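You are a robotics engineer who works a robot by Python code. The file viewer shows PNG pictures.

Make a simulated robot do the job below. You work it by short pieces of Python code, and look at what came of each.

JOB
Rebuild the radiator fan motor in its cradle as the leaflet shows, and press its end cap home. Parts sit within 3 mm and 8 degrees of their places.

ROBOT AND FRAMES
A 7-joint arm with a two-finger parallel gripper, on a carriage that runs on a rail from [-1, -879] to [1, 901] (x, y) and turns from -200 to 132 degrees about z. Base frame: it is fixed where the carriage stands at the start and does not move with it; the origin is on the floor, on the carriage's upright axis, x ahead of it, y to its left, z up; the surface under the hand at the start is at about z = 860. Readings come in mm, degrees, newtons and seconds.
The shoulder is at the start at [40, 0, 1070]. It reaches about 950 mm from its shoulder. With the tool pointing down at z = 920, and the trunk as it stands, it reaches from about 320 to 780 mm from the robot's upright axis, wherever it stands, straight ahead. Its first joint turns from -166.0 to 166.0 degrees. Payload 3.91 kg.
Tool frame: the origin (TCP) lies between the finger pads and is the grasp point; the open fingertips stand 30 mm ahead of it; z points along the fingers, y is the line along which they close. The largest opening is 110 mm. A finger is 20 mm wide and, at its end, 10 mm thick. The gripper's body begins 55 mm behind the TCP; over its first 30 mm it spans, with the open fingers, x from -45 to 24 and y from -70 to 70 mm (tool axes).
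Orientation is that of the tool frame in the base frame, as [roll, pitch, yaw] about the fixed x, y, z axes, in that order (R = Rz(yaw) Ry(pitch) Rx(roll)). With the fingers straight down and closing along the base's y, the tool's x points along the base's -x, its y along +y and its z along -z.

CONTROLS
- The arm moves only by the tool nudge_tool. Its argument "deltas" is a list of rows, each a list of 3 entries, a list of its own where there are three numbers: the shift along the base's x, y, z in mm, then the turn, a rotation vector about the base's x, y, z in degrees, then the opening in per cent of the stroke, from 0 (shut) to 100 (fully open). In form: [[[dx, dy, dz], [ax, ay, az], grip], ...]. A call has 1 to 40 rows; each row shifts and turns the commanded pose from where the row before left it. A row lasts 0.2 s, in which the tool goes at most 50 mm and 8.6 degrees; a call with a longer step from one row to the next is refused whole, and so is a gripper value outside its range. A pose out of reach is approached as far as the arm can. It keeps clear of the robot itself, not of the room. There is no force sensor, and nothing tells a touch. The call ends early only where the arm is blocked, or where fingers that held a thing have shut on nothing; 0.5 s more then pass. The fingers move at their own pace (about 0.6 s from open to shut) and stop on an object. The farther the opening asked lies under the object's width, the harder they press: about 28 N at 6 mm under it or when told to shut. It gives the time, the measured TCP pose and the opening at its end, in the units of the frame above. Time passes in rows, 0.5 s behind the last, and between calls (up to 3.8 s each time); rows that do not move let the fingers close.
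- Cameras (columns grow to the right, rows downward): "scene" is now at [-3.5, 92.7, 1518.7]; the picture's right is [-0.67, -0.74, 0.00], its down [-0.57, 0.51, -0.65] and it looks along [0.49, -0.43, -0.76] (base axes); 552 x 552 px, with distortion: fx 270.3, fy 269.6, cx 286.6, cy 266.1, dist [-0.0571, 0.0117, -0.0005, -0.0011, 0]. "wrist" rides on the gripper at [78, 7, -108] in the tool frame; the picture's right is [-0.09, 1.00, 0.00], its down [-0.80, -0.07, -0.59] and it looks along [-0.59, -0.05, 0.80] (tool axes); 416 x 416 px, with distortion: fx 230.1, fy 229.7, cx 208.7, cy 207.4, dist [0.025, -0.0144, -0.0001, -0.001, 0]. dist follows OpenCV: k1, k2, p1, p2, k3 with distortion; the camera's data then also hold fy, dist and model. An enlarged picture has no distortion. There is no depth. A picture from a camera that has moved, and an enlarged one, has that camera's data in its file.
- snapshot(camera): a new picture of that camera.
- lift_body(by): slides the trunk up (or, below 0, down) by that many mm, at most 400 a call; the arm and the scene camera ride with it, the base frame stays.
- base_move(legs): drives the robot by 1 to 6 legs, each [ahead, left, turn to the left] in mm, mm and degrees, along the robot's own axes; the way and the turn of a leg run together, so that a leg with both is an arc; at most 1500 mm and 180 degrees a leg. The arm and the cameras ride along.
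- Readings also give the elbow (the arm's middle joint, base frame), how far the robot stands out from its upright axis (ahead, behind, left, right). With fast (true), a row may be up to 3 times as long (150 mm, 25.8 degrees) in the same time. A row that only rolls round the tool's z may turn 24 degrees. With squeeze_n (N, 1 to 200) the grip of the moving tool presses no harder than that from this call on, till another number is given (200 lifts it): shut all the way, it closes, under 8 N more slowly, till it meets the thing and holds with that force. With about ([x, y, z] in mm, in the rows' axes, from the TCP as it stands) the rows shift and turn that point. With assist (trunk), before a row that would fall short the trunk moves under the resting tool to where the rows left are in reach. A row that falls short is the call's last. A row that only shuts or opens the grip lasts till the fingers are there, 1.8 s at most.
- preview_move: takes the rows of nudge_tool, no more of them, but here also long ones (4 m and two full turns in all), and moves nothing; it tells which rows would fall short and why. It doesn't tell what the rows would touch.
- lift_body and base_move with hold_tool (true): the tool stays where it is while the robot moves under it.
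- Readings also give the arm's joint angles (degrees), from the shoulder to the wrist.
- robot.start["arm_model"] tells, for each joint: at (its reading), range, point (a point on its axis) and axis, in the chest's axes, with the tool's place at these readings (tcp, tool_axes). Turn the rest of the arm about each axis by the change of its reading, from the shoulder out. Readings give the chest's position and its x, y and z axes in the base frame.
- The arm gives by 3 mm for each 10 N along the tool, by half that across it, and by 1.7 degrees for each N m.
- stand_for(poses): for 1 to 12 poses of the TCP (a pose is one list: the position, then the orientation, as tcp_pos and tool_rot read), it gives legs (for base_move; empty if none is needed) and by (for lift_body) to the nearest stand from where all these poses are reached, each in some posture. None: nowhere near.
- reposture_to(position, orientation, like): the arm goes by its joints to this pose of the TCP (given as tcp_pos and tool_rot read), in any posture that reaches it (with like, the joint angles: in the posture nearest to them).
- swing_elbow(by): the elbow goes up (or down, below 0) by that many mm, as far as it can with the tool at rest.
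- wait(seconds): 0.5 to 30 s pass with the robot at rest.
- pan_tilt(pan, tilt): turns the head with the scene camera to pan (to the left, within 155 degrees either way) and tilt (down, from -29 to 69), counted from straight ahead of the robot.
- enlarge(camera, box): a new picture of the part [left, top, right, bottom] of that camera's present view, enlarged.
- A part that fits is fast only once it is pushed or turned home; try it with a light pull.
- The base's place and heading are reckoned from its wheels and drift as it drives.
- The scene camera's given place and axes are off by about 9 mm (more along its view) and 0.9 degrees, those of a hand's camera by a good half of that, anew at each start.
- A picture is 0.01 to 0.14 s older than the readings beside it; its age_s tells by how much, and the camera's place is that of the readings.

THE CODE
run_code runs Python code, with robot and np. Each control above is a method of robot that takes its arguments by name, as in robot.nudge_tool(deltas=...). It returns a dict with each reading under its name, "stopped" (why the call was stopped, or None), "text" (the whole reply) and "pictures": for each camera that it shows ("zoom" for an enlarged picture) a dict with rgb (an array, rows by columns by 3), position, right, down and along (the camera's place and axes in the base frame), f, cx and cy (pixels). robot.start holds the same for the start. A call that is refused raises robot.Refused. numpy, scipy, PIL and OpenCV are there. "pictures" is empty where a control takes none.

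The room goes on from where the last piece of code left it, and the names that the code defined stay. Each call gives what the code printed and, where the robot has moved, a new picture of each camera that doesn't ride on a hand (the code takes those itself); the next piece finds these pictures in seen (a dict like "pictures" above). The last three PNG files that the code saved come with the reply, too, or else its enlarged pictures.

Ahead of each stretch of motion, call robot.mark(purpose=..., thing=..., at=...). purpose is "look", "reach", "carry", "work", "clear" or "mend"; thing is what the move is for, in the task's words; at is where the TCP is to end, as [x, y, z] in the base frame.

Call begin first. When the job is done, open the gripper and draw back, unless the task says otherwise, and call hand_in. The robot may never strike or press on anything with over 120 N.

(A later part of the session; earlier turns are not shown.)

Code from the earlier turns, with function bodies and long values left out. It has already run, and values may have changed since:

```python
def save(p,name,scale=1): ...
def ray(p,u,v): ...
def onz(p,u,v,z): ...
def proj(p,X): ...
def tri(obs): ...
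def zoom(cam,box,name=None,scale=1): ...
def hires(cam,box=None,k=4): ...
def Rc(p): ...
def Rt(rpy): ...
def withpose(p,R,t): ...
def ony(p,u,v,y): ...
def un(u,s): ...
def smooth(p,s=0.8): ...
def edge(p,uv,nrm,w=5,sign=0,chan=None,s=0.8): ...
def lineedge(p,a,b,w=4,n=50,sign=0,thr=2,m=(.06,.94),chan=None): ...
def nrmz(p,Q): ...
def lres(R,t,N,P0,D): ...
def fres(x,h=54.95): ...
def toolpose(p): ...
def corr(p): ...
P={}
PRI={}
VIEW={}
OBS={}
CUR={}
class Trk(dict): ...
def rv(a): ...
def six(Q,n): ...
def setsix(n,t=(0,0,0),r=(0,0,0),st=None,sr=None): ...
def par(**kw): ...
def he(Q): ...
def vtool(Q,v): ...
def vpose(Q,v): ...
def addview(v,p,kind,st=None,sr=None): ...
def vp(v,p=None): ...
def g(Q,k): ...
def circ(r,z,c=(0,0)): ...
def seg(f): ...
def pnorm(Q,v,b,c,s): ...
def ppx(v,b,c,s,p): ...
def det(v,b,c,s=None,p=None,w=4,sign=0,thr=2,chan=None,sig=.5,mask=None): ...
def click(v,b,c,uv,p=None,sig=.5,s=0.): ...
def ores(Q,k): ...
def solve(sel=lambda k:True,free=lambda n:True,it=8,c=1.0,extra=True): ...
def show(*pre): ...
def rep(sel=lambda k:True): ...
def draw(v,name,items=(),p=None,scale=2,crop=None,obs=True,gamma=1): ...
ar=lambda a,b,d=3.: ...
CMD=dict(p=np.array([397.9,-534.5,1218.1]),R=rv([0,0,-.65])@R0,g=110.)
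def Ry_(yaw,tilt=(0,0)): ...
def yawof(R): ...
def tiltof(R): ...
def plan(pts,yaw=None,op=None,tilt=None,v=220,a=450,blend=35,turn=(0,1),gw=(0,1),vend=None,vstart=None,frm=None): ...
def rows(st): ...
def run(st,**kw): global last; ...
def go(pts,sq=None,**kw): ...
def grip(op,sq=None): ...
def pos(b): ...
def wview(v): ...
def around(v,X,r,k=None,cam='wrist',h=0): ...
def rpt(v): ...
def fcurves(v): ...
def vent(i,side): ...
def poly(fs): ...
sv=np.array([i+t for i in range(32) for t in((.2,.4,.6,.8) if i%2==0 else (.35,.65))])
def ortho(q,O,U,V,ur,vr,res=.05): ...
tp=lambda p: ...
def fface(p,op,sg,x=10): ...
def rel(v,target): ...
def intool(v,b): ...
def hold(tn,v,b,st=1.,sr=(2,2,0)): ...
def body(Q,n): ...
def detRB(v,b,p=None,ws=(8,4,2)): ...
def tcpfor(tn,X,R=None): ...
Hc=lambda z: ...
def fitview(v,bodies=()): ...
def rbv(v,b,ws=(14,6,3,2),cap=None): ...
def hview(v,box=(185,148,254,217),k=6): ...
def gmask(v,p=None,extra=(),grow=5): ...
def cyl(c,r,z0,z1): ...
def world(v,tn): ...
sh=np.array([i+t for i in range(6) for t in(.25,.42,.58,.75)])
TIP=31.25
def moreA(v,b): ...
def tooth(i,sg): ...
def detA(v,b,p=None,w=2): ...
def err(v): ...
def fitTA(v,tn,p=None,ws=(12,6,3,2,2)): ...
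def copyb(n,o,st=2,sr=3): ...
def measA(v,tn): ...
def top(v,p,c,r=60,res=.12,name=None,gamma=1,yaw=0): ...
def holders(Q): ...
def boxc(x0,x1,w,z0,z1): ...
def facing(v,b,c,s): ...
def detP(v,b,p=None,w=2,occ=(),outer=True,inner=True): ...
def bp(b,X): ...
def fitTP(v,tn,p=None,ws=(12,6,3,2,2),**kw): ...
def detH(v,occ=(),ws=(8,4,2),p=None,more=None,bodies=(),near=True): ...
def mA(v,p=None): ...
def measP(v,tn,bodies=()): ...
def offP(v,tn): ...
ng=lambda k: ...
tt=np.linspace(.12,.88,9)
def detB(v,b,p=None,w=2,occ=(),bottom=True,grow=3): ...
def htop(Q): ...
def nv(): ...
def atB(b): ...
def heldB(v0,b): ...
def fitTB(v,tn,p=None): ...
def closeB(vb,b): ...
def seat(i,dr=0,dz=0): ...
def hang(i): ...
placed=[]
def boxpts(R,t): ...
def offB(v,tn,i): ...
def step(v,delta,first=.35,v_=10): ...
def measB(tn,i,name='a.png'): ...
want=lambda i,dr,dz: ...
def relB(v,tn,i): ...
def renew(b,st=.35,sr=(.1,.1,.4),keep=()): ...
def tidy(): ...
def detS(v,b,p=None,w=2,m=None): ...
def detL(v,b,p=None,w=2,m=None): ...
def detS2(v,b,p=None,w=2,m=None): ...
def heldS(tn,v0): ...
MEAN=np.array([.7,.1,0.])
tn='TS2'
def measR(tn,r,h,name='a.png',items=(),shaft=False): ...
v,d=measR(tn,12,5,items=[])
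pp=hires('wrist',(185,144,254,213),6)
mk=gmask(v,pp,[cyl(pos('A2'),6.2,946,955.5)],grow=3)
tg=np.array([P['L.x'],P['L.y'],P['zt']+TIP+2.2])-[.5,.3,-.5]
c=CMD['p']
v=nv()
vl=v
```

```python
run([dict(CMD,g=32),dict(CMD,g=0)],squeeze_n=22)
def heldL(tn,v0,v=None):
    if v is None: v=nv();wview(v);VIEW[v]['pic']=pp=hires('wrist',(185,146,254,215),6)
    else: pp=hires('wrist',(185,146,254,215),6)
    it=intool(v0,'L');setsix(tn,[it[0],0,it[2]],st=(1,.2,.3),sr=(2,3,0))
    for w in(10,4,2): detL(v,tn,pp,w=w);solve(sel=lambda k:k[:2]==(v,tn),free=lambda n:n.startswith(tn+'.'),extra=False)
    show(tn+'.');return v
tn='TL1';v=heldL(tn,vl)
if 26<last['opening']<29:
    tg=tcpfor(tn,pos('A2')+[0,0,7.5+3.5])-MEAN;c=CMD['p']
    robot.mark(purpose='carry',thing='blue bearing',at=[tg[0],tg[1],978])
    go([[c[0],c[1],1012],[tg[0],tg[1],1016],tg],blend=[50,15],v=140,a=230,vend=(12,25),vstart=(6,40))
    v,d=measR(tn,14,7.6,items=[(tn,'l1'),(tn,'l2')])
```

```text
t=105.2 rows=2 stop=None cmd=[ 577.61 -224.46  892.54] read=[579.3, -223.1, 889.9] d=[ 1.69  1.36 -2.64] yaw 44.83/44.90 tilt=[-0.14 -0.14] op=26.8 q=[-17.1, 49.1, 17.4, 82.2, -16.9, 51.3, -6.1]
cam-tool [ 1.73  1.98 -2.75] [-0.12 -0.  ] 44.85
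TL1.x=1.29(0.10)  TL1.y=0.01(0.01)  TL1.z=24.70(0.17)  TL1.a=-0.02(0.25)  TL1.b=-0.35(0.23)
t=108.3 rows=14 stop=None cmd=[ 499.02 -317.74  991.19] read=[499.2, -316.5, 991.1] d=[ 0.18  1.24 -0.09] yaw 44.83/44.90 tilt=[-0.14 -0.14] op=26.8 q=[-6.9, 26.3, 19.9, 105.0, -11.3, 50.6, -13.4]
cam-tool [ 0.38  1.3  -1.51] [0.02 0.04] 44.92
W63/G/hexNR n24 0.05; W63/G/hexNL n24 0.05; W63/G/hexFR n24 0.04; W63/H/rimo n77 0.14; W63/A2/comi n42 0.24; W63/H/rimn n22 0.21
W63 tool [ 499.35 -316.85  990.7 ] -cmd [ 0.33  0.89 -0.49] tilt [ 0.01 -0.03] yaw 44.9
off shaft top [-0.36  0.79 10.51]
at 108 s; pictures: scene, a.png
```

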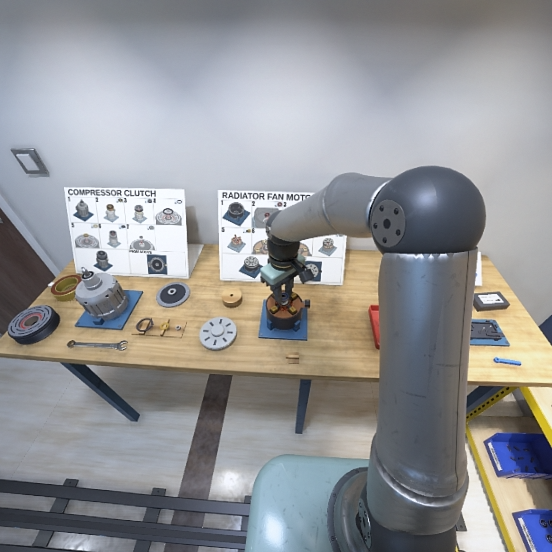

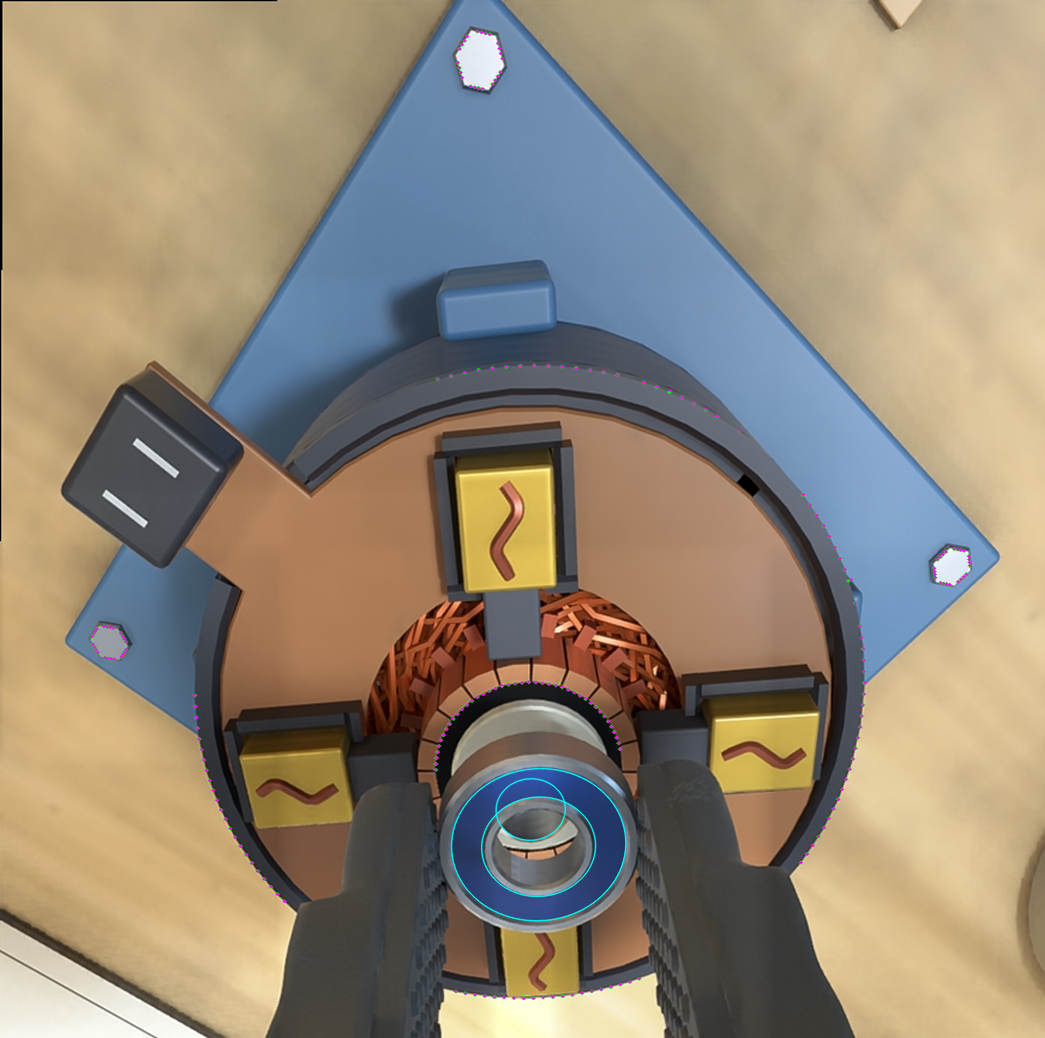

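```python
MEAN=np.array([.7,.4,-.3])
step(v,-d+[-.1,-.1,4.0],first=.2,v_=9)
v,d=measR(tn,14,7.6,items=[(tn,'l1'),(tn,'l2')])
```

```text
t=109.7 rows=5 stop=None cmd=[ 499.06 -318.33  984.57] read=[500.7, -317.8, 984.6] d=[1.64 0.53 0.03] yaw 44.83/44.90 tilt=[-0.07 -0.07] op=26.8 q=[-6.9, 26.9, 19.8, 105.2, -11.5, 49.8, -13.4]
cam-tool [ 1.05 -0.26 -0.2 ] [ 0.1  -0.07] 44.93
W64/G/hexNR n24 0.23; W64/G/hexNL n24 0.25; W64/G/hexFR n24 0.17; W64/H/rimo n78 0.65; W64/A2/comi n36 0.61; W64/H/rimn n26 0.58
W64 tool [ 500.15 -317.89  984.61] -cmd [1.09 0.44 0.04] tilt [-0.1  -0.11] yaw 44.88
off shaft top [ 0.48 -0.29  4.41]
at 110 s; pictures: scene, a.png
```

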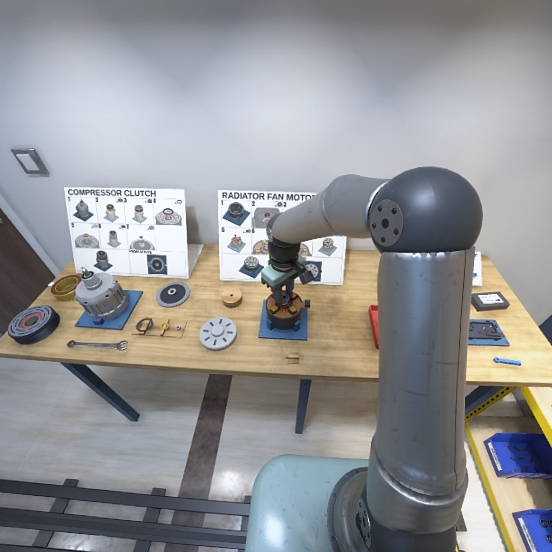

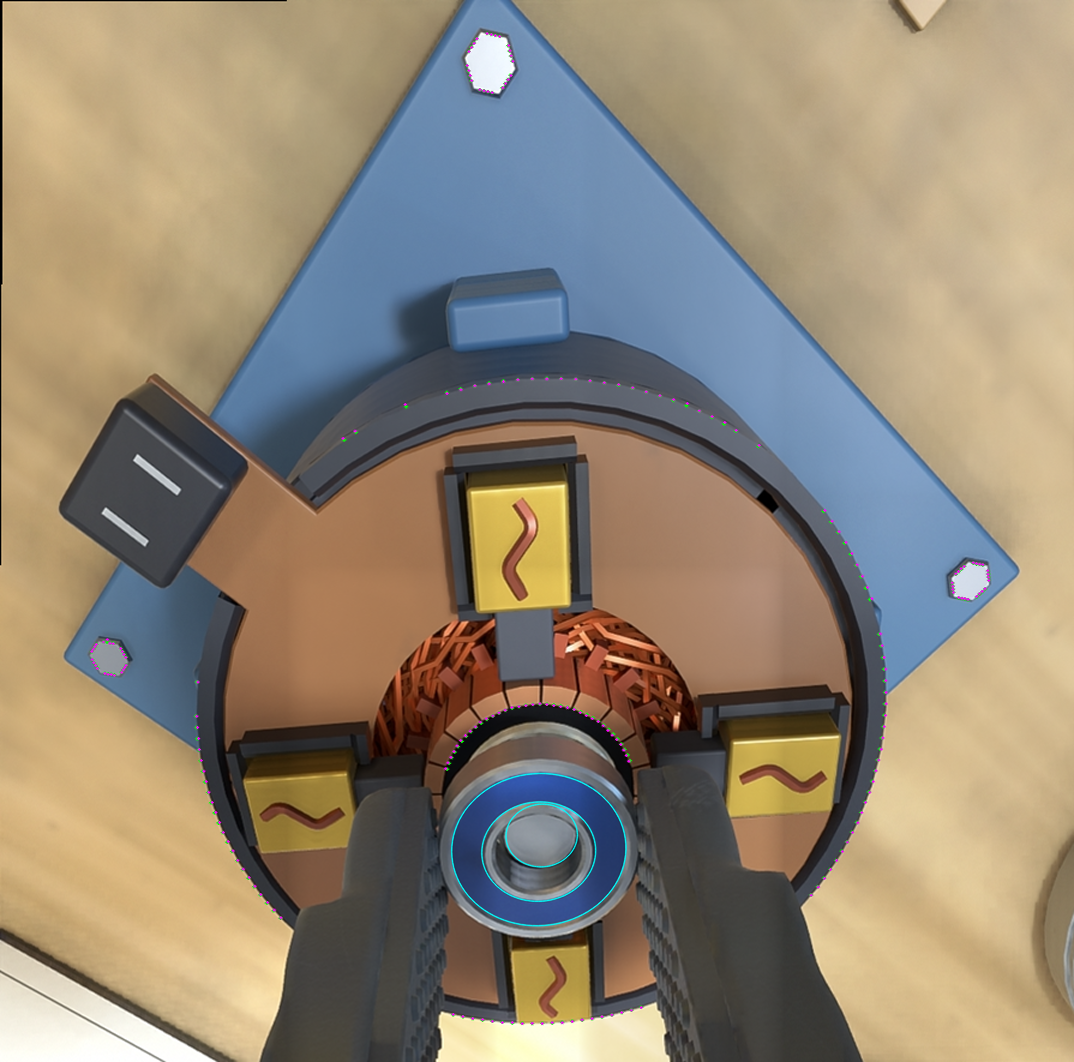

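```python
OBS.pop((v,'A2','comi'));fitview(v)
go([CMD['p']+[-.7,-.3,-7.6]],v=10,a=100)
v,d=measR(tn,14,7.6,items=[(tn,'l1'),(tn,'l2')]);OBS.pop((v,'A2','comi'),None);fitview(v);rpt(v);print(world(v,tn)[1]-Hc(0))
```

```text
t=111.0 rows=5 stop=None cmd=[ 498.36 -318.63  976.97] read=[498.6, -318.1, 978.2] d=[0.24 0.53 1.23] yaw 44.83/44.90 tilt=[-0.   -0.28] op=26.8 q=[-7.1, 27.3, 19.6, 105.8, -11.9, 48.7, -13.0]
cam-tool [ 1.73 -0.02 -0.57] [ 0.03 -0.16] 44.79
W65/G/hexNR n24 0.05; W65/G/hexNL n24 0.04; W65/G/hexFR n20 0.07; W65/H/rimo n80 0.17; W65/H/rimn n23 0.22
W65 tool [ 499.27 -317.8   977.64] -cmd [0.92 0.83 0.68] tilt [ 0.06 -0.15] yaw 44.89
off shaft top [-0.38 -0.13 -2.55]
W65 tool [ 499.27 -317.8   977.64] -cmd [0.92 0.83 0.68] tilt [ 0.06 -0.15] yaw 44.89
[  0.3    0.31 952.94]
at 111 s; pictures: scene, a.png
```

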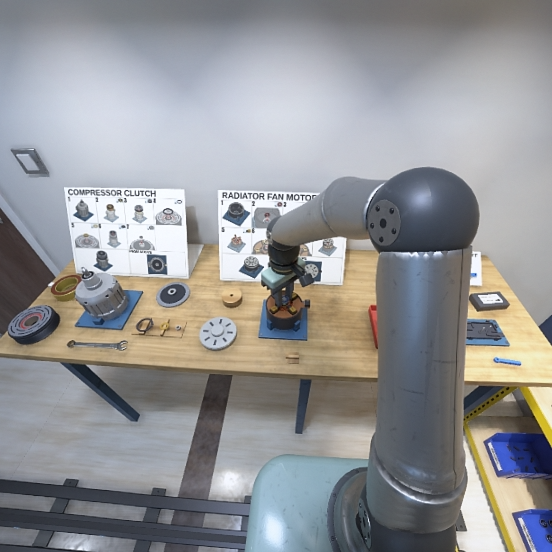

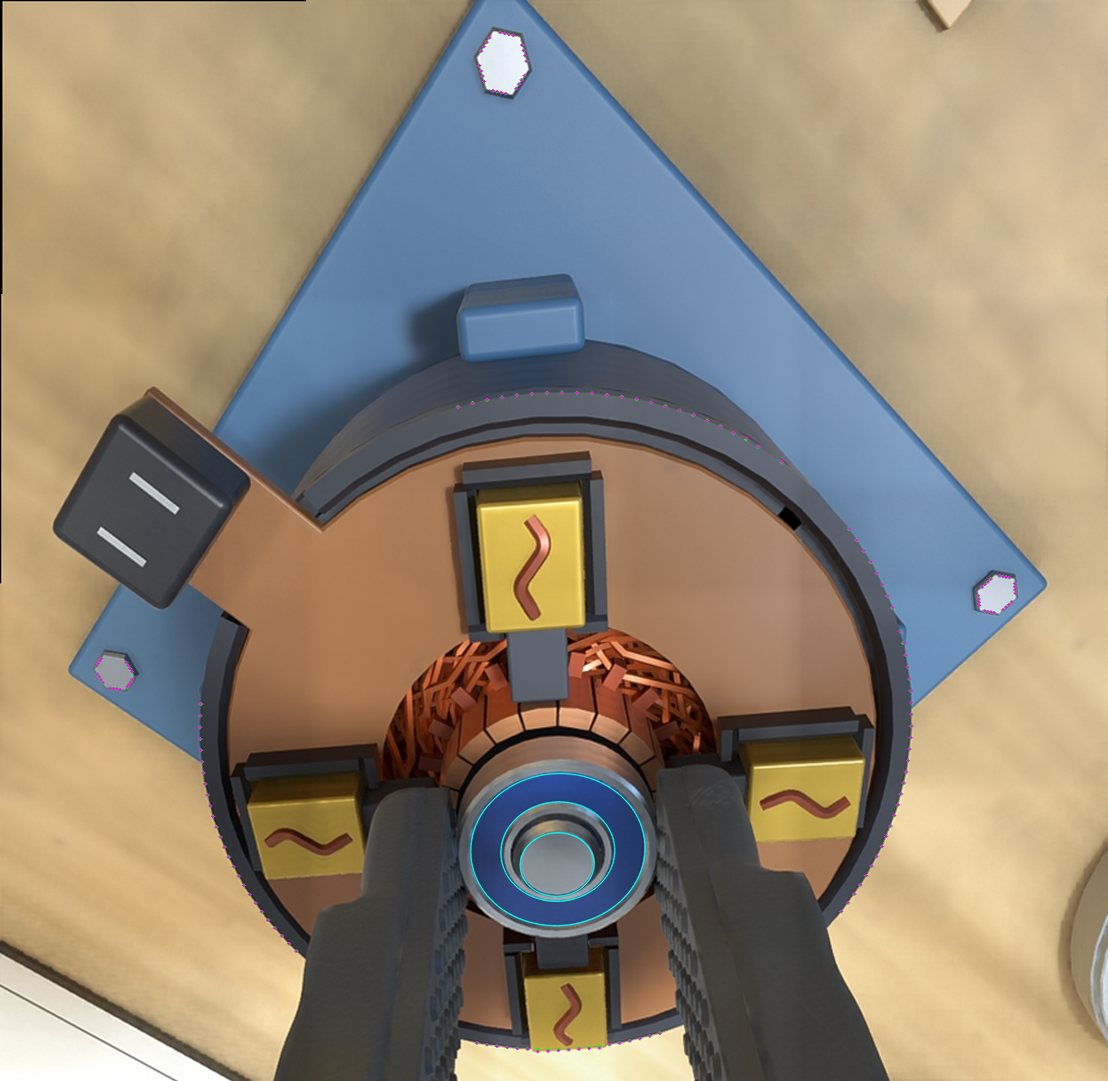

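```python
robot.mark(purpose='clear',thing='blue bearing',at=(CMD['p']+[0,0,30]).tolist())
grip(35)
v,d=measR(tn,14,7.6);OBS.pop((v,'A2','comi'),None);fitview(v)
pp=hires('wrist',(185,146,254,215),6);setsix('L2',Hc(953),st=(1,1,2),sr=(2,2,0))
for w in(14,5,2): detL(v,'L2',pp,w=w);solve(sel=lambda k:k[:2]==(v,'L2'),free=lambda n:n.startswith('L2.'),extra=False)
show('L2');print(pos('L2')-Hc(0));v_in=v
if abs(P['L2.z']-953)<1:
    show('C.','c_');tg=pos('C')+[0,0,P['c_z']+TIP+4]-[.8,.3,-.6];c=CMD['p']
    robot.mark(purpose='reach',thing='end cap',at=(pos('C')+[0,0,P['c_z']+TIP+.3]).tolist())
    go([[c[0],c[1],1012],[tg[0],tg[1],992],tg],op=50,blend=[18,45],gw=(.2,.4),v=180,a=350,vend=(14,35))
    v=nv();wview(v);VIEW[v]['pic']=hires('wrist',(115,70,325,255),4)
    def detC(v,b,w,p=None):
        X=pos(b) if not b.startswith('T') else world(v,b)[1]
        det(v,b,'vents',sv,p=p,sign=1,w=w,thr=6,mask=gmask(v,p,[cyl(X,19,X[2]-10,X[2])]))
    for w in(14,6,3,2): detC(v,'C',w);fitview(v)
    rpt(v);print(intool(v,'C'));rep(lambda k:k[0]==v);vc=v
    par(c_Ro=53,c_zb=P['zt']-P['C.z']);CUR['capb']=circ('c_Ro','c_zb')
    draw(v,'b.png',[('C','boss'),('C','capo'),('C','capb',ar(170,280))],scale=1.5)
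```

```text
t=111.5 rows=1 stop=None cmd=[ 498.36 -318.63  976.97] read=[498.4, -318.2, 978.1] d=[0.04 0.43 1.13] yaw 44.83/44.90 tilt=[-0.07 -0.21] op=35.0 q=[-7.1, 27.3, 19.6, 105.8, -11.8, 48.7, -13.1]
cam-tool [ 1.7  -0.09 -0.67] [ 0.05 -0.14] 44.8
W66/G/hexNR n24 0.05; W66/G/hexNL n24 0.05; W66/G/hexFR n20 0.06; W66/H/rimo n79 0.17; W66/H/rimn n22 0.24
W66 tool [ 499.15 -317.89  977.55] -cmd [0.8  0.74 0.59] tilt [ 0.07 -0.13] yaw 44.9
off shaft top [-0.51 -0.23 -2.64]
L2.x=498.58(0.09)  L2.y=-318.64(0.08)  L2.z=953.14(0.20)  L2.a=0.29(0.25)  L2.b=-0.21(0.25)
[  0.46   0.35 953.14]
C.x=433.24(0.13)  C.y=-134.06(0.12)  C.z=884.39(0.56)  C.c=-0.03(0.04)
c_rb=17.50(0.00)  c_R=51.00(0.00)  c_z=-9.71(0.54)
t=114.5 rows=13 stop=None cmd=[ 432.44 -134.36  910.53] read=[432.7, -134.8, 908.7] d=[ 0.26 -0.44 -1.83] yaw 44.83/44.90 tilt=[-0.07 -0.21] op=49.9 q=[-28.9, 39.3, 20.3, 98.6, -18.2, 45.3, 12.4]
cam-tool [ 1.54  1.11 -1.7 ] [-0.05 -0.07] 44.84
W67 tool [ 433.61 -134.46  909.05] -cmd [ 1.18 -0.1  -1.48] tilt [-0.08 -0.13] yaw 44.88
[ 0.    0.62 24.66]
W67/C/vents n68 0.13
at 114 s; pictures: scene, a.png, b.png
```

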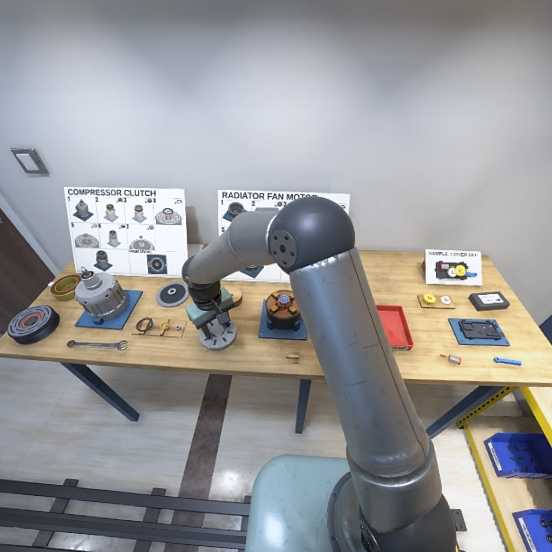

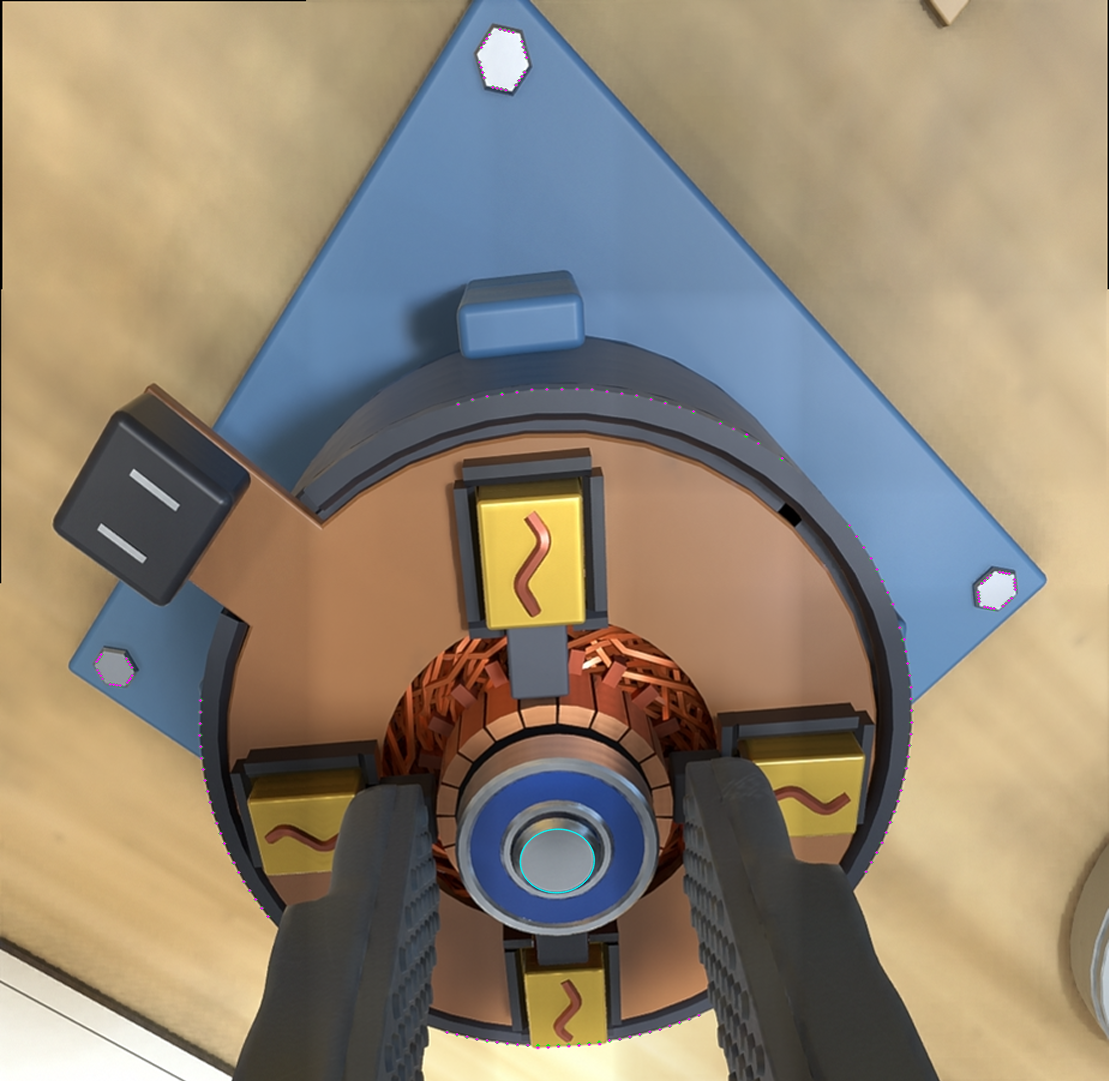

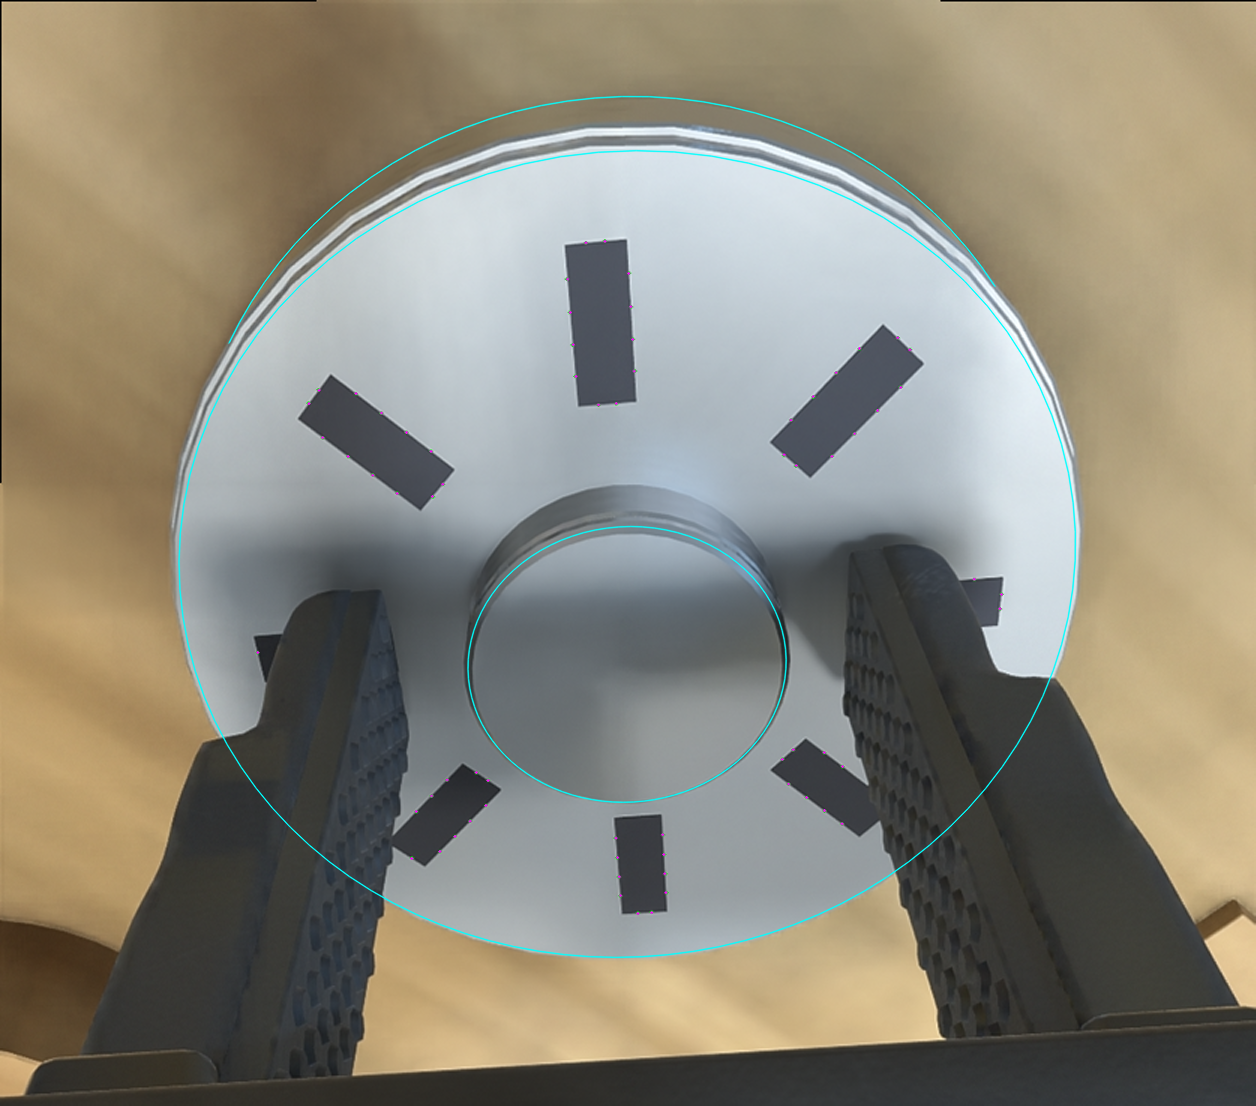

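```python
Sv=hires('scene',[240,270,332,362],6);addview('S2v',Sv,'s');VIEW['S2v']['op']=0
for a in 'xyzabc': P['S2v.'+a]=P['S1.'+a];PRI['S2v.'+a]=(P['S1.'+a],1.5 if a in 'xyz' else .2)
for w in(5,3,2):
    for n_ in('NR','NL'): det('S2v','G','hex'+n_,sh,w=min(w,3),sign=-1,chan=(1,0,-.3),thr=3)
    det('S2v','H','rimo',ar(5,42),sign=1,w=w);detL('S2v','L2',w=w);fitview('S2v')
rep(lambda k:k[0]=='S2v')
for n in placed:
    j=int(n[2]);setsix(n,seat(j),(0,0,hang(j)+180),st=(1,1,3),sr=(3,3,3))
    for w in(5,3,2):
        for v_ in('W53','W58','W63','S2v'):
            s=np.array([a+t for a in range(4) for t in tt]);f=facing(v_,n,'bb',s)
            det(v_,n,'bb',s[f<0],w=w if v_!='S2v' else 2,chan=(.3,.7,-1),sign=-1,thr=4,mask=gmask(v_,grow=2))
        solve(sel=lambda k:k[1]==n,free=lambda a:a.startswith(n+'.'),extra=False)
    nom=Hc(P['P2.z']+P['b_h'])+rv([0,0,-45+90*j])@[36,0,0]
    print(n,'off nominal',pos(n)-nom,'tilt',round(P[n+'.a'],1),round(P[n+'.b'],1),'yaw',round((P[n+'.c']-(-45+90*j))%360-180,1))
print('plate',pos('P2')-Hc(0),P['P2.c'])
draw('S2v','a.png',[(n,'bb',np.linspace(0,3.999,41)) for n in placed],scale=3.5,crop=(110,90,440,420),obs=False,gamma=.8)
tidy()
```

```text
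S2v/G/hexNR n24 0.13; S2v/G/hexNL n24 0.07; S2v/H/rimo n13 0.13; S2v/L2/l1 n90 0.12; S2v/L2/l2 n90 0.12
BS2 off nominal [1.21 0.69 0.39] tilt -0.4 0.9 yaw -1.2
BS3 off nominal [1.35 0.7  1.35] tilt -5.6 5.9 yaw -1.3
BS0 off nominal [1.06 0.44 0.16] tilt 1.3 -0.3 yaw -0.1
BS1 off nominal [1.14 0.18 0.63] tilt -0.6 0.6 yaw -0.3
plate [  1.08   0.42 931.63] -90.34086445027823
at 114 s; pictures: a.png
```

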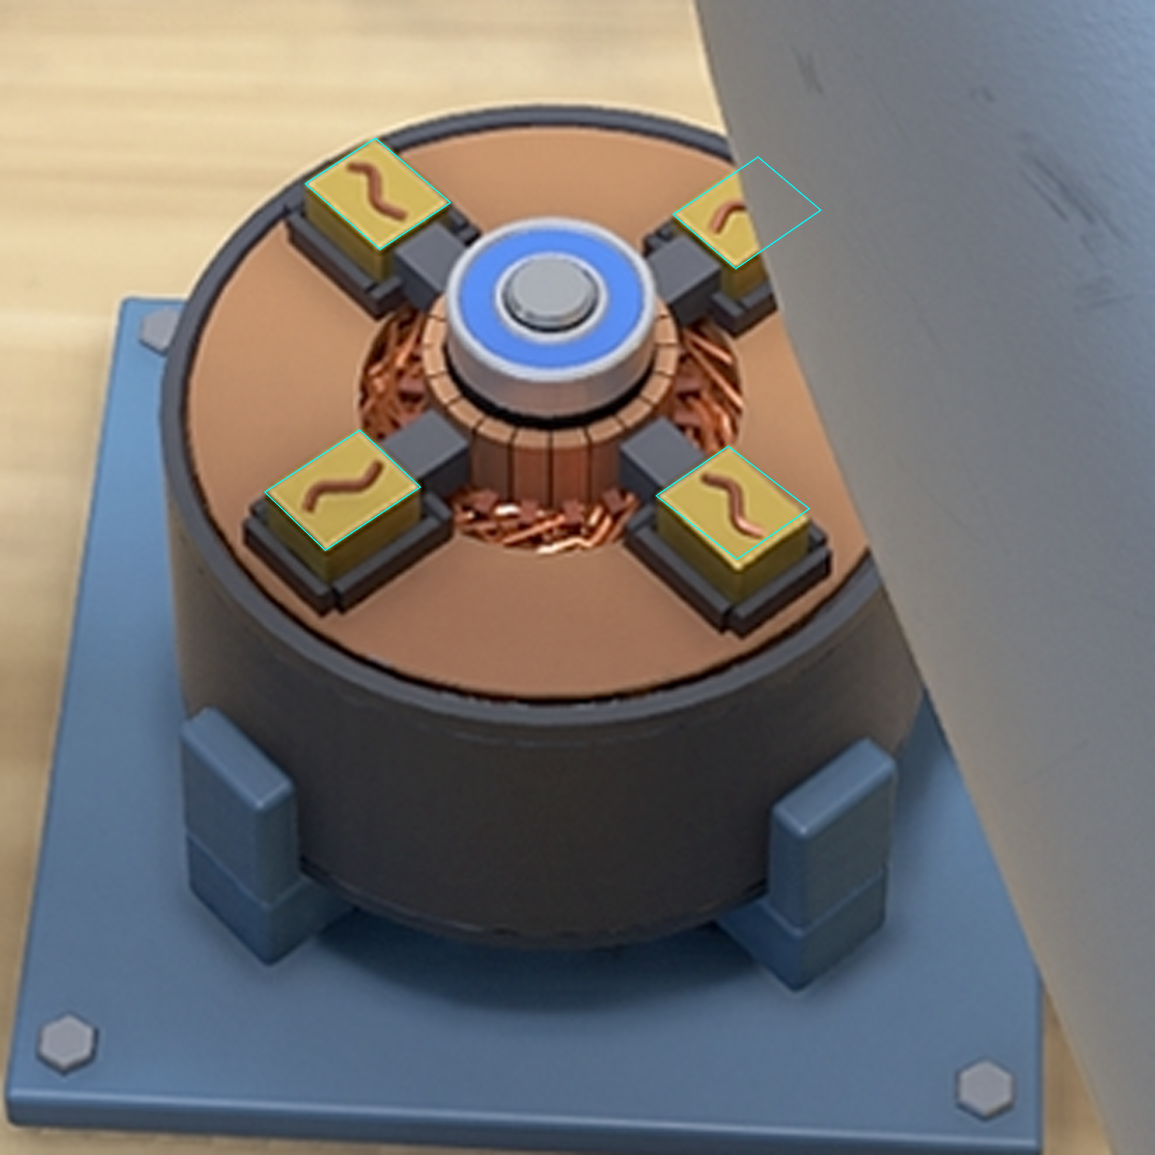

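```python
n='BS3'
for k_,(x_,y_) in enumerate([(1,1),(1,-1),(-1,-1),(-1,1)]): CUR['bcn%d'%k_]=lambda Q,s,x_=x_,y_=y_:np.tile([x_*(Q['b_l']-.15),y_*(Q['b_w']-.15),0],(len(s),1))
setsix(n,seat(3,-.6),(0,0,hang(3)+180),st=(1,1,3),sr=(8,8,3))
def clk(v_,pts):
    for uv in pts:
        k_=min(range(4),key=lambda k_:np.linalg.norm(ppx(v_,n,'bcn%d'%k_,[0],VIEW[v_]['pic'])[0]-uv));click(v_,n,'bcn%d'%k_,uv,sig=.7)
clk('S2v',[un(a,3.5)+[110,90] for a in[(730,449),(807,513),(739,568),(659,497)]])
clk('W53',[un(a,1.2) for a in[(553,173),(681,163),(688,349),(567,359)]])
clk('W66',[un(a,1.2) for a in[(479,489),(580,481),(585,621),(488,628)]])
solve(sel=lambda k:k[1]==n,free=lambda a:a.startswith(n+'.'),extra=False);rep(lambda k:k[1]==n);show(n)
print(pos(n)-Hc(P['P2.z']+P['b_h'])-rv([0,0,225])@[36,0,0])
draw('S2v','a.png',[(n,'bb',np.linspace(0,3.999,41))],scale=5,crop=(260,180,380,300),obs=False,gamma=.8);tidy()
```

```text
S2v/BS3/bcn1 n2 0.68; S2v/BS3/bcn2 n2 2.33; S2v/BS3/bcn3 n2 1.78; S2v/BS3/bcn0 n2 0.77; W53/BS3/bcn2 n2 0.99; W53/BS3/bcn3 n2 1.16; W53/BS3/bcn0 n2 2.97; W53/BS3/bcn1 n2 3.09; W66/BS3/bcn2 n2 4.21; W66/BS3/bcn3 n2 4.77; W66/BS3/bcn0 n2 1.56; W66/BS3/bcn1 n2 1.37
BS3.x=473.81(0.04)  BS3.y=-343.91(0.04)  BS3.z=940.77(0.19)  BS3.a=1.34(1.40)  BS3.b=-2.82(1.39)  BS3.c=43.65(0.22)
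[ 1.15  0.53 -1.15]
at 114 s; pictures: a.png
```

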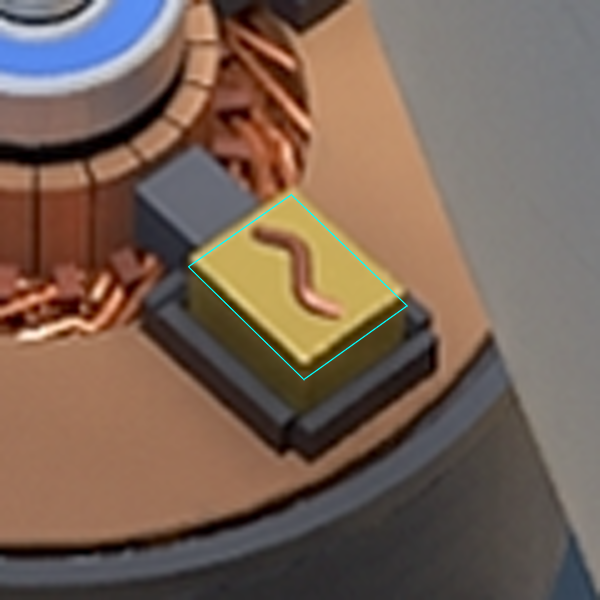

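```python
setsix(n,seat(3,-.6),(0,0,hang(3)+180),st=(1,1,3),sr=(8,8,3))
clk('S2v',[un(a,3.5)+[110,90] for a in[(730,449),(807,513),(739,568),(659,497)]])
clk('W53',[un(a,1.2) for a in[(553,173),(681,163),(688,349),(567,359)]])
solve(sel=lambda k:k[1]==n,free=lambda a:a.startswith(n+'.'),extra=False);rep(lambda k:k[1]==n);show(n)
print(pos(n)-Hc(P['P2.z']+P['b_h'])-rv([0,0,225])@[36,0,0])
it=[(n,'bb',np.linspace(0,3.999,41)),(n,'bc',np.linspace(0,2.999,31))]
draw('S2v','a.png',it,scale=5,crop=(260,180,380,300),obs=False,gamma=.8);draw('W66','b.png',it,scale=2.5,crop=(320,340,580,620),obs=False);tidy()
```

```text
S2v/BS3/bcn1 n2 1.07; S2v/BS3/bcn2 n2 0.40; S2v/BS3/bcn3 n2 0.54; S2v/BS3/bcn0 n2 0.71; W53/BS3/bcn2 n2 0.71; W53/BS3/bcn3 n2 0.21; W53/BS3/bcn0 n2 1.33; W53/BS3/bcn1 n2 1.44
BS3.x=473.87(0.04)  BS3.y=-343.82(0.04)  BS3.z=942.93(0.25)  BS3.a=-1.81(1.87)  BS3.b=-0.39(1.82)  BS3.c=43.65(0.23)
[1.21 0.62 1.02]
at 114 s; pictures: a.png, b.png
```

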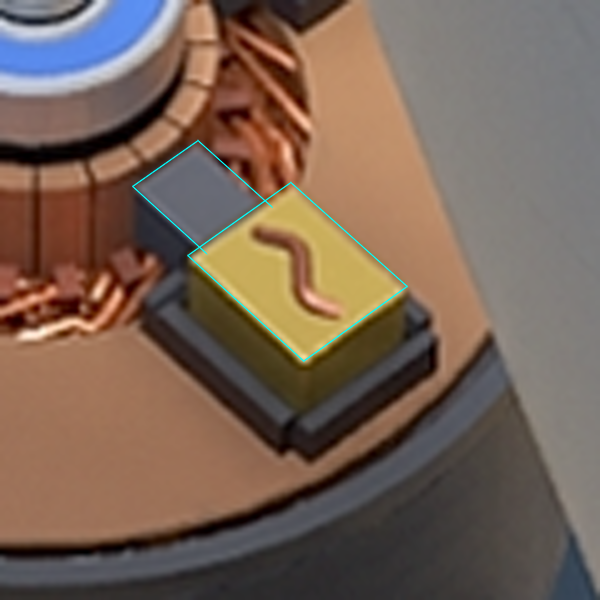

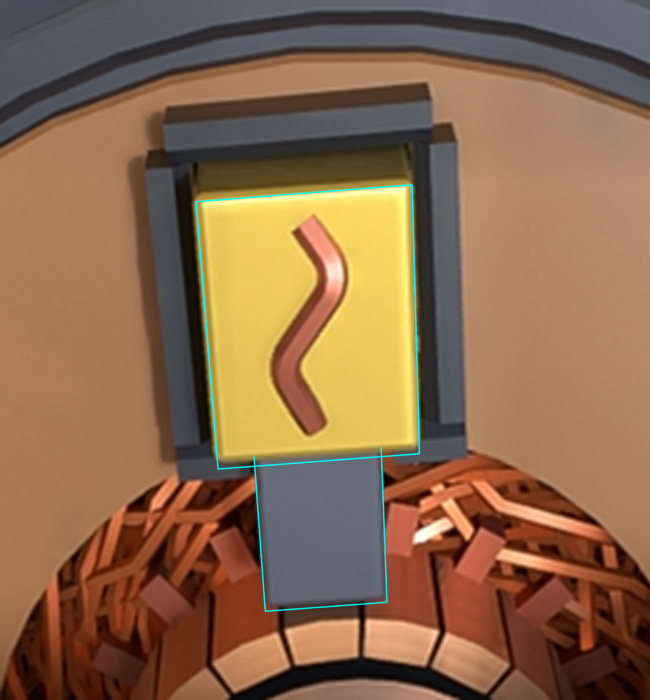

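```python
q=CMD['p']+[-.3,.3,-3.1]
run([dict(CMD,p=(CMD['p']+q)/2,g=46),dict(CMD,p=q,g=42),dict(CMD,p=q,g=0)],squeeze_n=40)
def heldC(v,tn,o=None):
    if o is None: hold(tn,vc,'C',st=2,sr=2);P[tn+'.z']-=2.8;P[tn+'.y']=0
    else: copyb(tn,o)
    for w in(12,6,3,2): detC(v,tn,w);solve(sel=lambda k:k[:2]==(v,tn),free=lambda n:n.startswith(tn+'.'),extra=False)
    show(tn+'.')
v=nv();wview(v);VIEW[v]['pic']=hires('wrist',(115,70,325,255),4);heldC(v,'TC1');tn='TC1'
ZS=P['h_zrim']+P['C.z']-P['zt'];print('seated boss top',ZS)
def measC(o):
    v=nv();wview(v);VIEW[v]['pic']=hires('wrist',(90,0,345,255),4);tn='TC'+v;heldC(v,tn,o);X=world(v,tn)[1]
    occ=[cyl(X,53.5,X[2]-26,X[2]-9),[bp('P2',[x,y,z]) for x in(49,75) for y in(-9.5,9.5) for z in(-3,15)]]
    detH(v,occ,ws=(14,6,3,2));rep(lambda k:k[0]==v);rpt(v);R,t=world(v,tn);d=t-Hc(ZS)
    print('cap off seat',d,'yaw',np.degrees(np.arctan2(R[1,0],R[0,0])),'tilt',np.degrees(R[:2,2]))
    draw(v,'a.png',[('H','rimo',ar(150,300)),(tn,'capb',ar(170,280))],scale=1.1);return v,tn,d
if 33<last['opening']<38:
    MEAN=np.array([.6,.5,-.3]);tg=tcpfor(tn,Hc(ZS+13))-MEAN;c=CMD['p']
    robot.mark(purpose='carry',thing='end cap',at=tcpfor(tn,Hc(ZS)).tolist())
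    go([[c[0],c[1],1018],[tg[0],tg[1],1022],tg],blend=[60,16],v=140,a=230,vend=(14,28),vstart=(6,40))
    v,tn,d=measC(tn)
```

```text
t=115.5 rows=3 stop=None cmd=[ 432.14 -134.06  907.43] read=[431.9, -132.4, 907.3] d=[-0.24  1.66 -0.13] yaw 44.83/44.90 tilt=[-0.07 -0.35] op=35.3 q=[-29.2, 39.4, 20.2, 98.7, -18.3, 45.0, 12.6]
cam-tool [ 0.98  0.93 -1.52] [ 0.  -0.1] 44.87
TC1.x=-0.24(0.06)  TC1.y=-0.01(0.04)  TC1.z=22.71(0.13)  TC1.a=0.10(0.15)  TC1.b=0.01(0.16)  TC1.c=-44.92(0.05)
seated boss top 958.7231433158256
t=119.0 rows=16 stop=None cmd=[ 497.34 -319.65  994.73] read=[497.7, -320.1, 995.6] d=[ 0.36 -0.45  0.87] yaw 44.83/44.90 tilt=[-0.14 -0.28] op=35.3 q=[-6.6, 25.5, 20.0, 105.4, -11.1, 50.8, -13.7]
cam-tool [ 1.58 -1.   -0.31] [-0.1 -0.2] 44.84
TCW69.x=-0.23(0.06)  TCW69.y=-0.01(0.04)  TCW69.z=22.68(0.13)  TCW69.a=0.08(0.15)  TCW69.b=0.03(0.16)  TCW69.c=-44.93(0.05)
W69/TCW69/vents n62 0.18; W69/G/hexNR n24 0.06; W69/G/hexNL n24 0.04; W69/G/hexFR n24 0.10; W69/H/rimn n9 0.18
W69 tool [ 497.77 -320.    994.61] -cmd [ 0.43 -0.35 -0.12] tilt [-0.04 -0.2 ] yaw 44.88
cap off seat [-0.1  -0.87 13.21] yaw -0.051858600014240204 tilt [-0.12 -0.  ]
at 119 s; pictures: scene, a.png
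```

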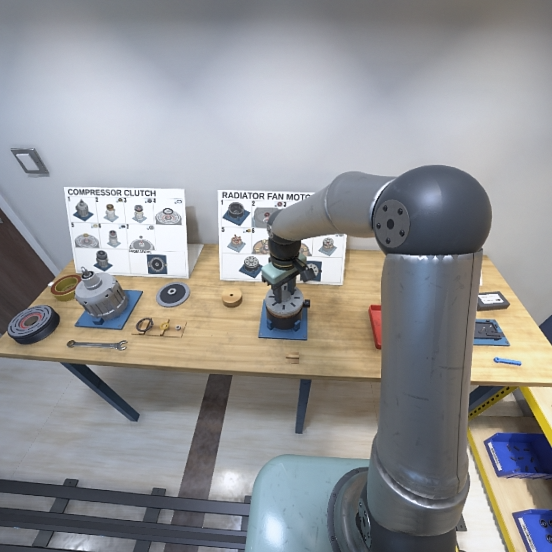

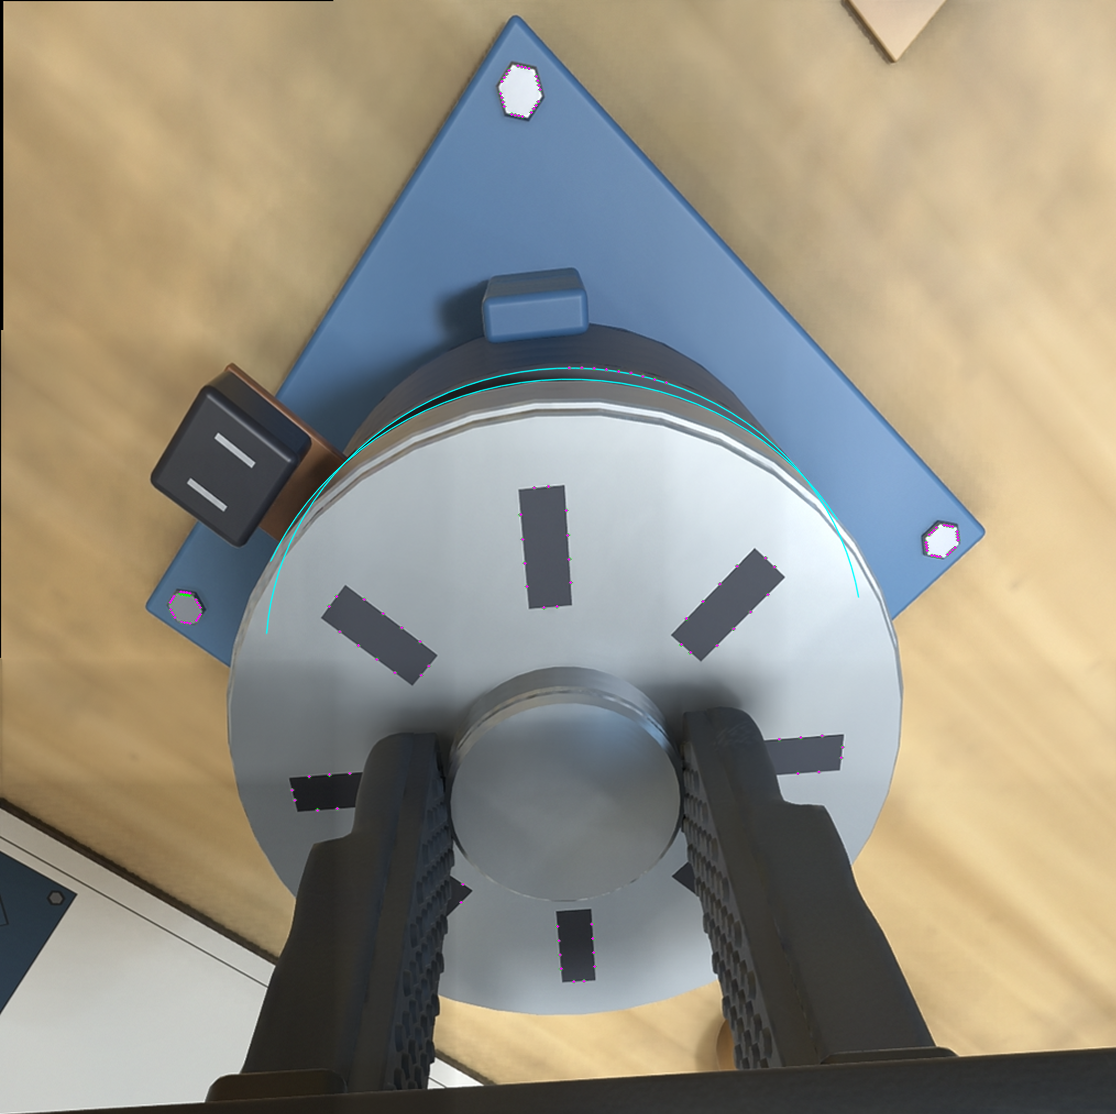

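```python
step(v,-d+[.25,.2,4.0],first=.2,v_=10)
v,tn,d=measC(tn)
```

```text
t=120.4 rows=6 stop=None cmd=[ 497.56 -319.2   985.66] read=[497.6, -319.4, 985.0] d=[ 0.04 -0.2  -0.66] yaw 44.83/44.90 tilt=[-0.07 -0.35] op=35.3 q=[-6.8, 26.2, 19.8, 105.8, -11.5, 49.7, -13.4]
cam-tool [ 0.81  0.05 -0.4 ] [-0.01 -0.25] 44.78
TCW70.x=-0.23(0.06)  TCW70.y=-0.01(0.04)  TCW70.z=22.68(0.13)  TCW70.a=0.09(0.15)  TCW70.b=0.03(0.16)  TCW70.c=-44.93(0.05)
W70/TCW70/vents n62 0.19; W70/G/hexNR n24 0.07; W70/G/hexNL n24 0.07; W70/G/hexFR n20 0.05
W70 tool [ 497.57 -319.34  986.2 ] -cmd [ 0.01 -0.14  0.54] tilt [-0.01 -0.22] yaw 44.87
cap off seat [-0.28 -0.21  4.79] yaw -0.05764503962806011 tilt [-0.13 -0.03]
at 120 s; pictures: scene, a.png
```

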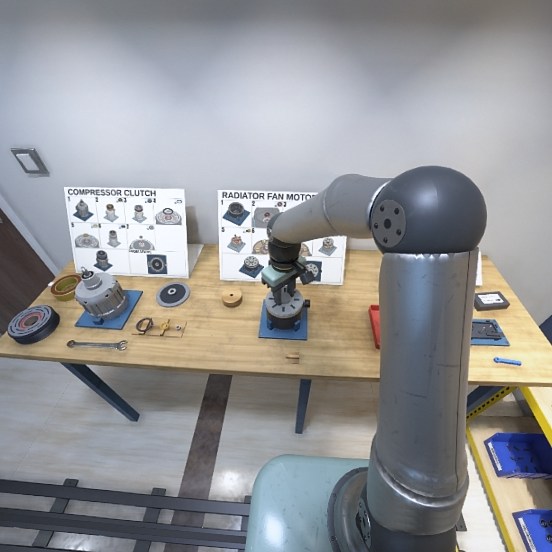

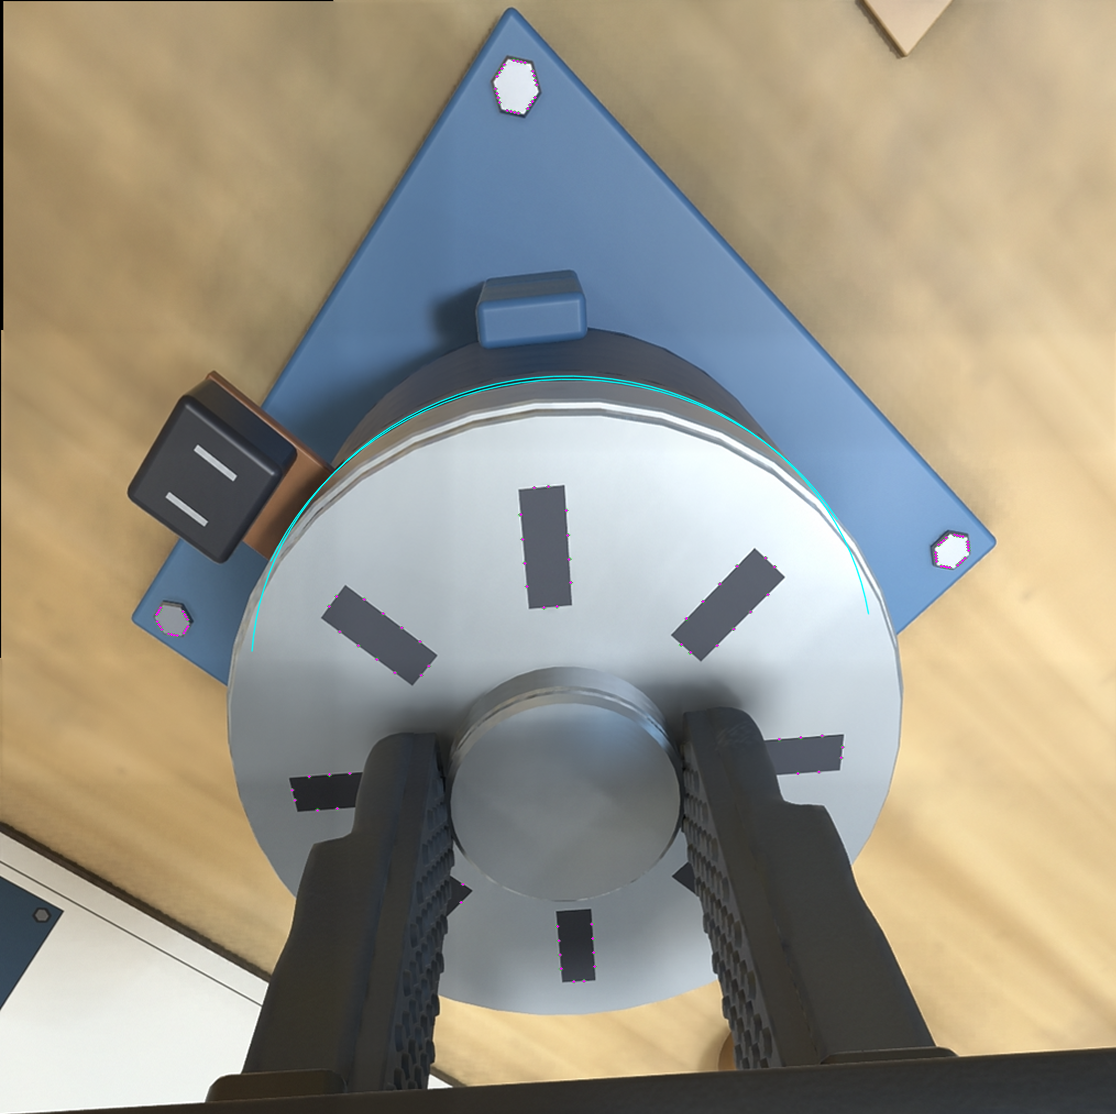

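```python
go([CMD['p']+[.1,0,-6.3]],v=8,a=100)
v,tn,d=measC(tn)
zoom('scene',[250,270,326,346],'b.png',2);
```

```text
t=121.5 rows=5 stop=None cmd=[ 497.66 -319.2   979.36] read=[497.3, -318.5, 983.1] d=[-0.36  0.7   3.74] yaw 44.83/44.90 tilt=[-0.07 -0.35] op=35.3 q=[-6.9, 26.6, 19.7, 105.9, -11.6, 49.2, -13.3]
cam-tool [-0.4  -0.98  3.41] [ 0.08 -0.18] 44.87
TCW71.x=-0.23(0.06)  TCW71.y=-0.01(0.04)  TCW71.z=22.68(0.13)  TCW71.a=0.09(0.15)  TCW71.b=0.04(0.16)  TCW71.c=-44.93(0.05)
W71/TCW71/vents n62 0.19; W71/G/hexNR n24 0.06; W71/G/hexNL n24 0.04; W71/G/hexFR n20 0.08
W71 tool [ 497.59 -319.33  982.96] -cmd [-0.08 -0.13  3.61] tilt [ 0.03 -0.26] yaw 44.88
cap off seat [-0.25 -0.17  1.56] yaw -0.054053488886097054 tilt [-0.16 -0.06]
at 122 s; pictures: scene, a.png, b.png
```

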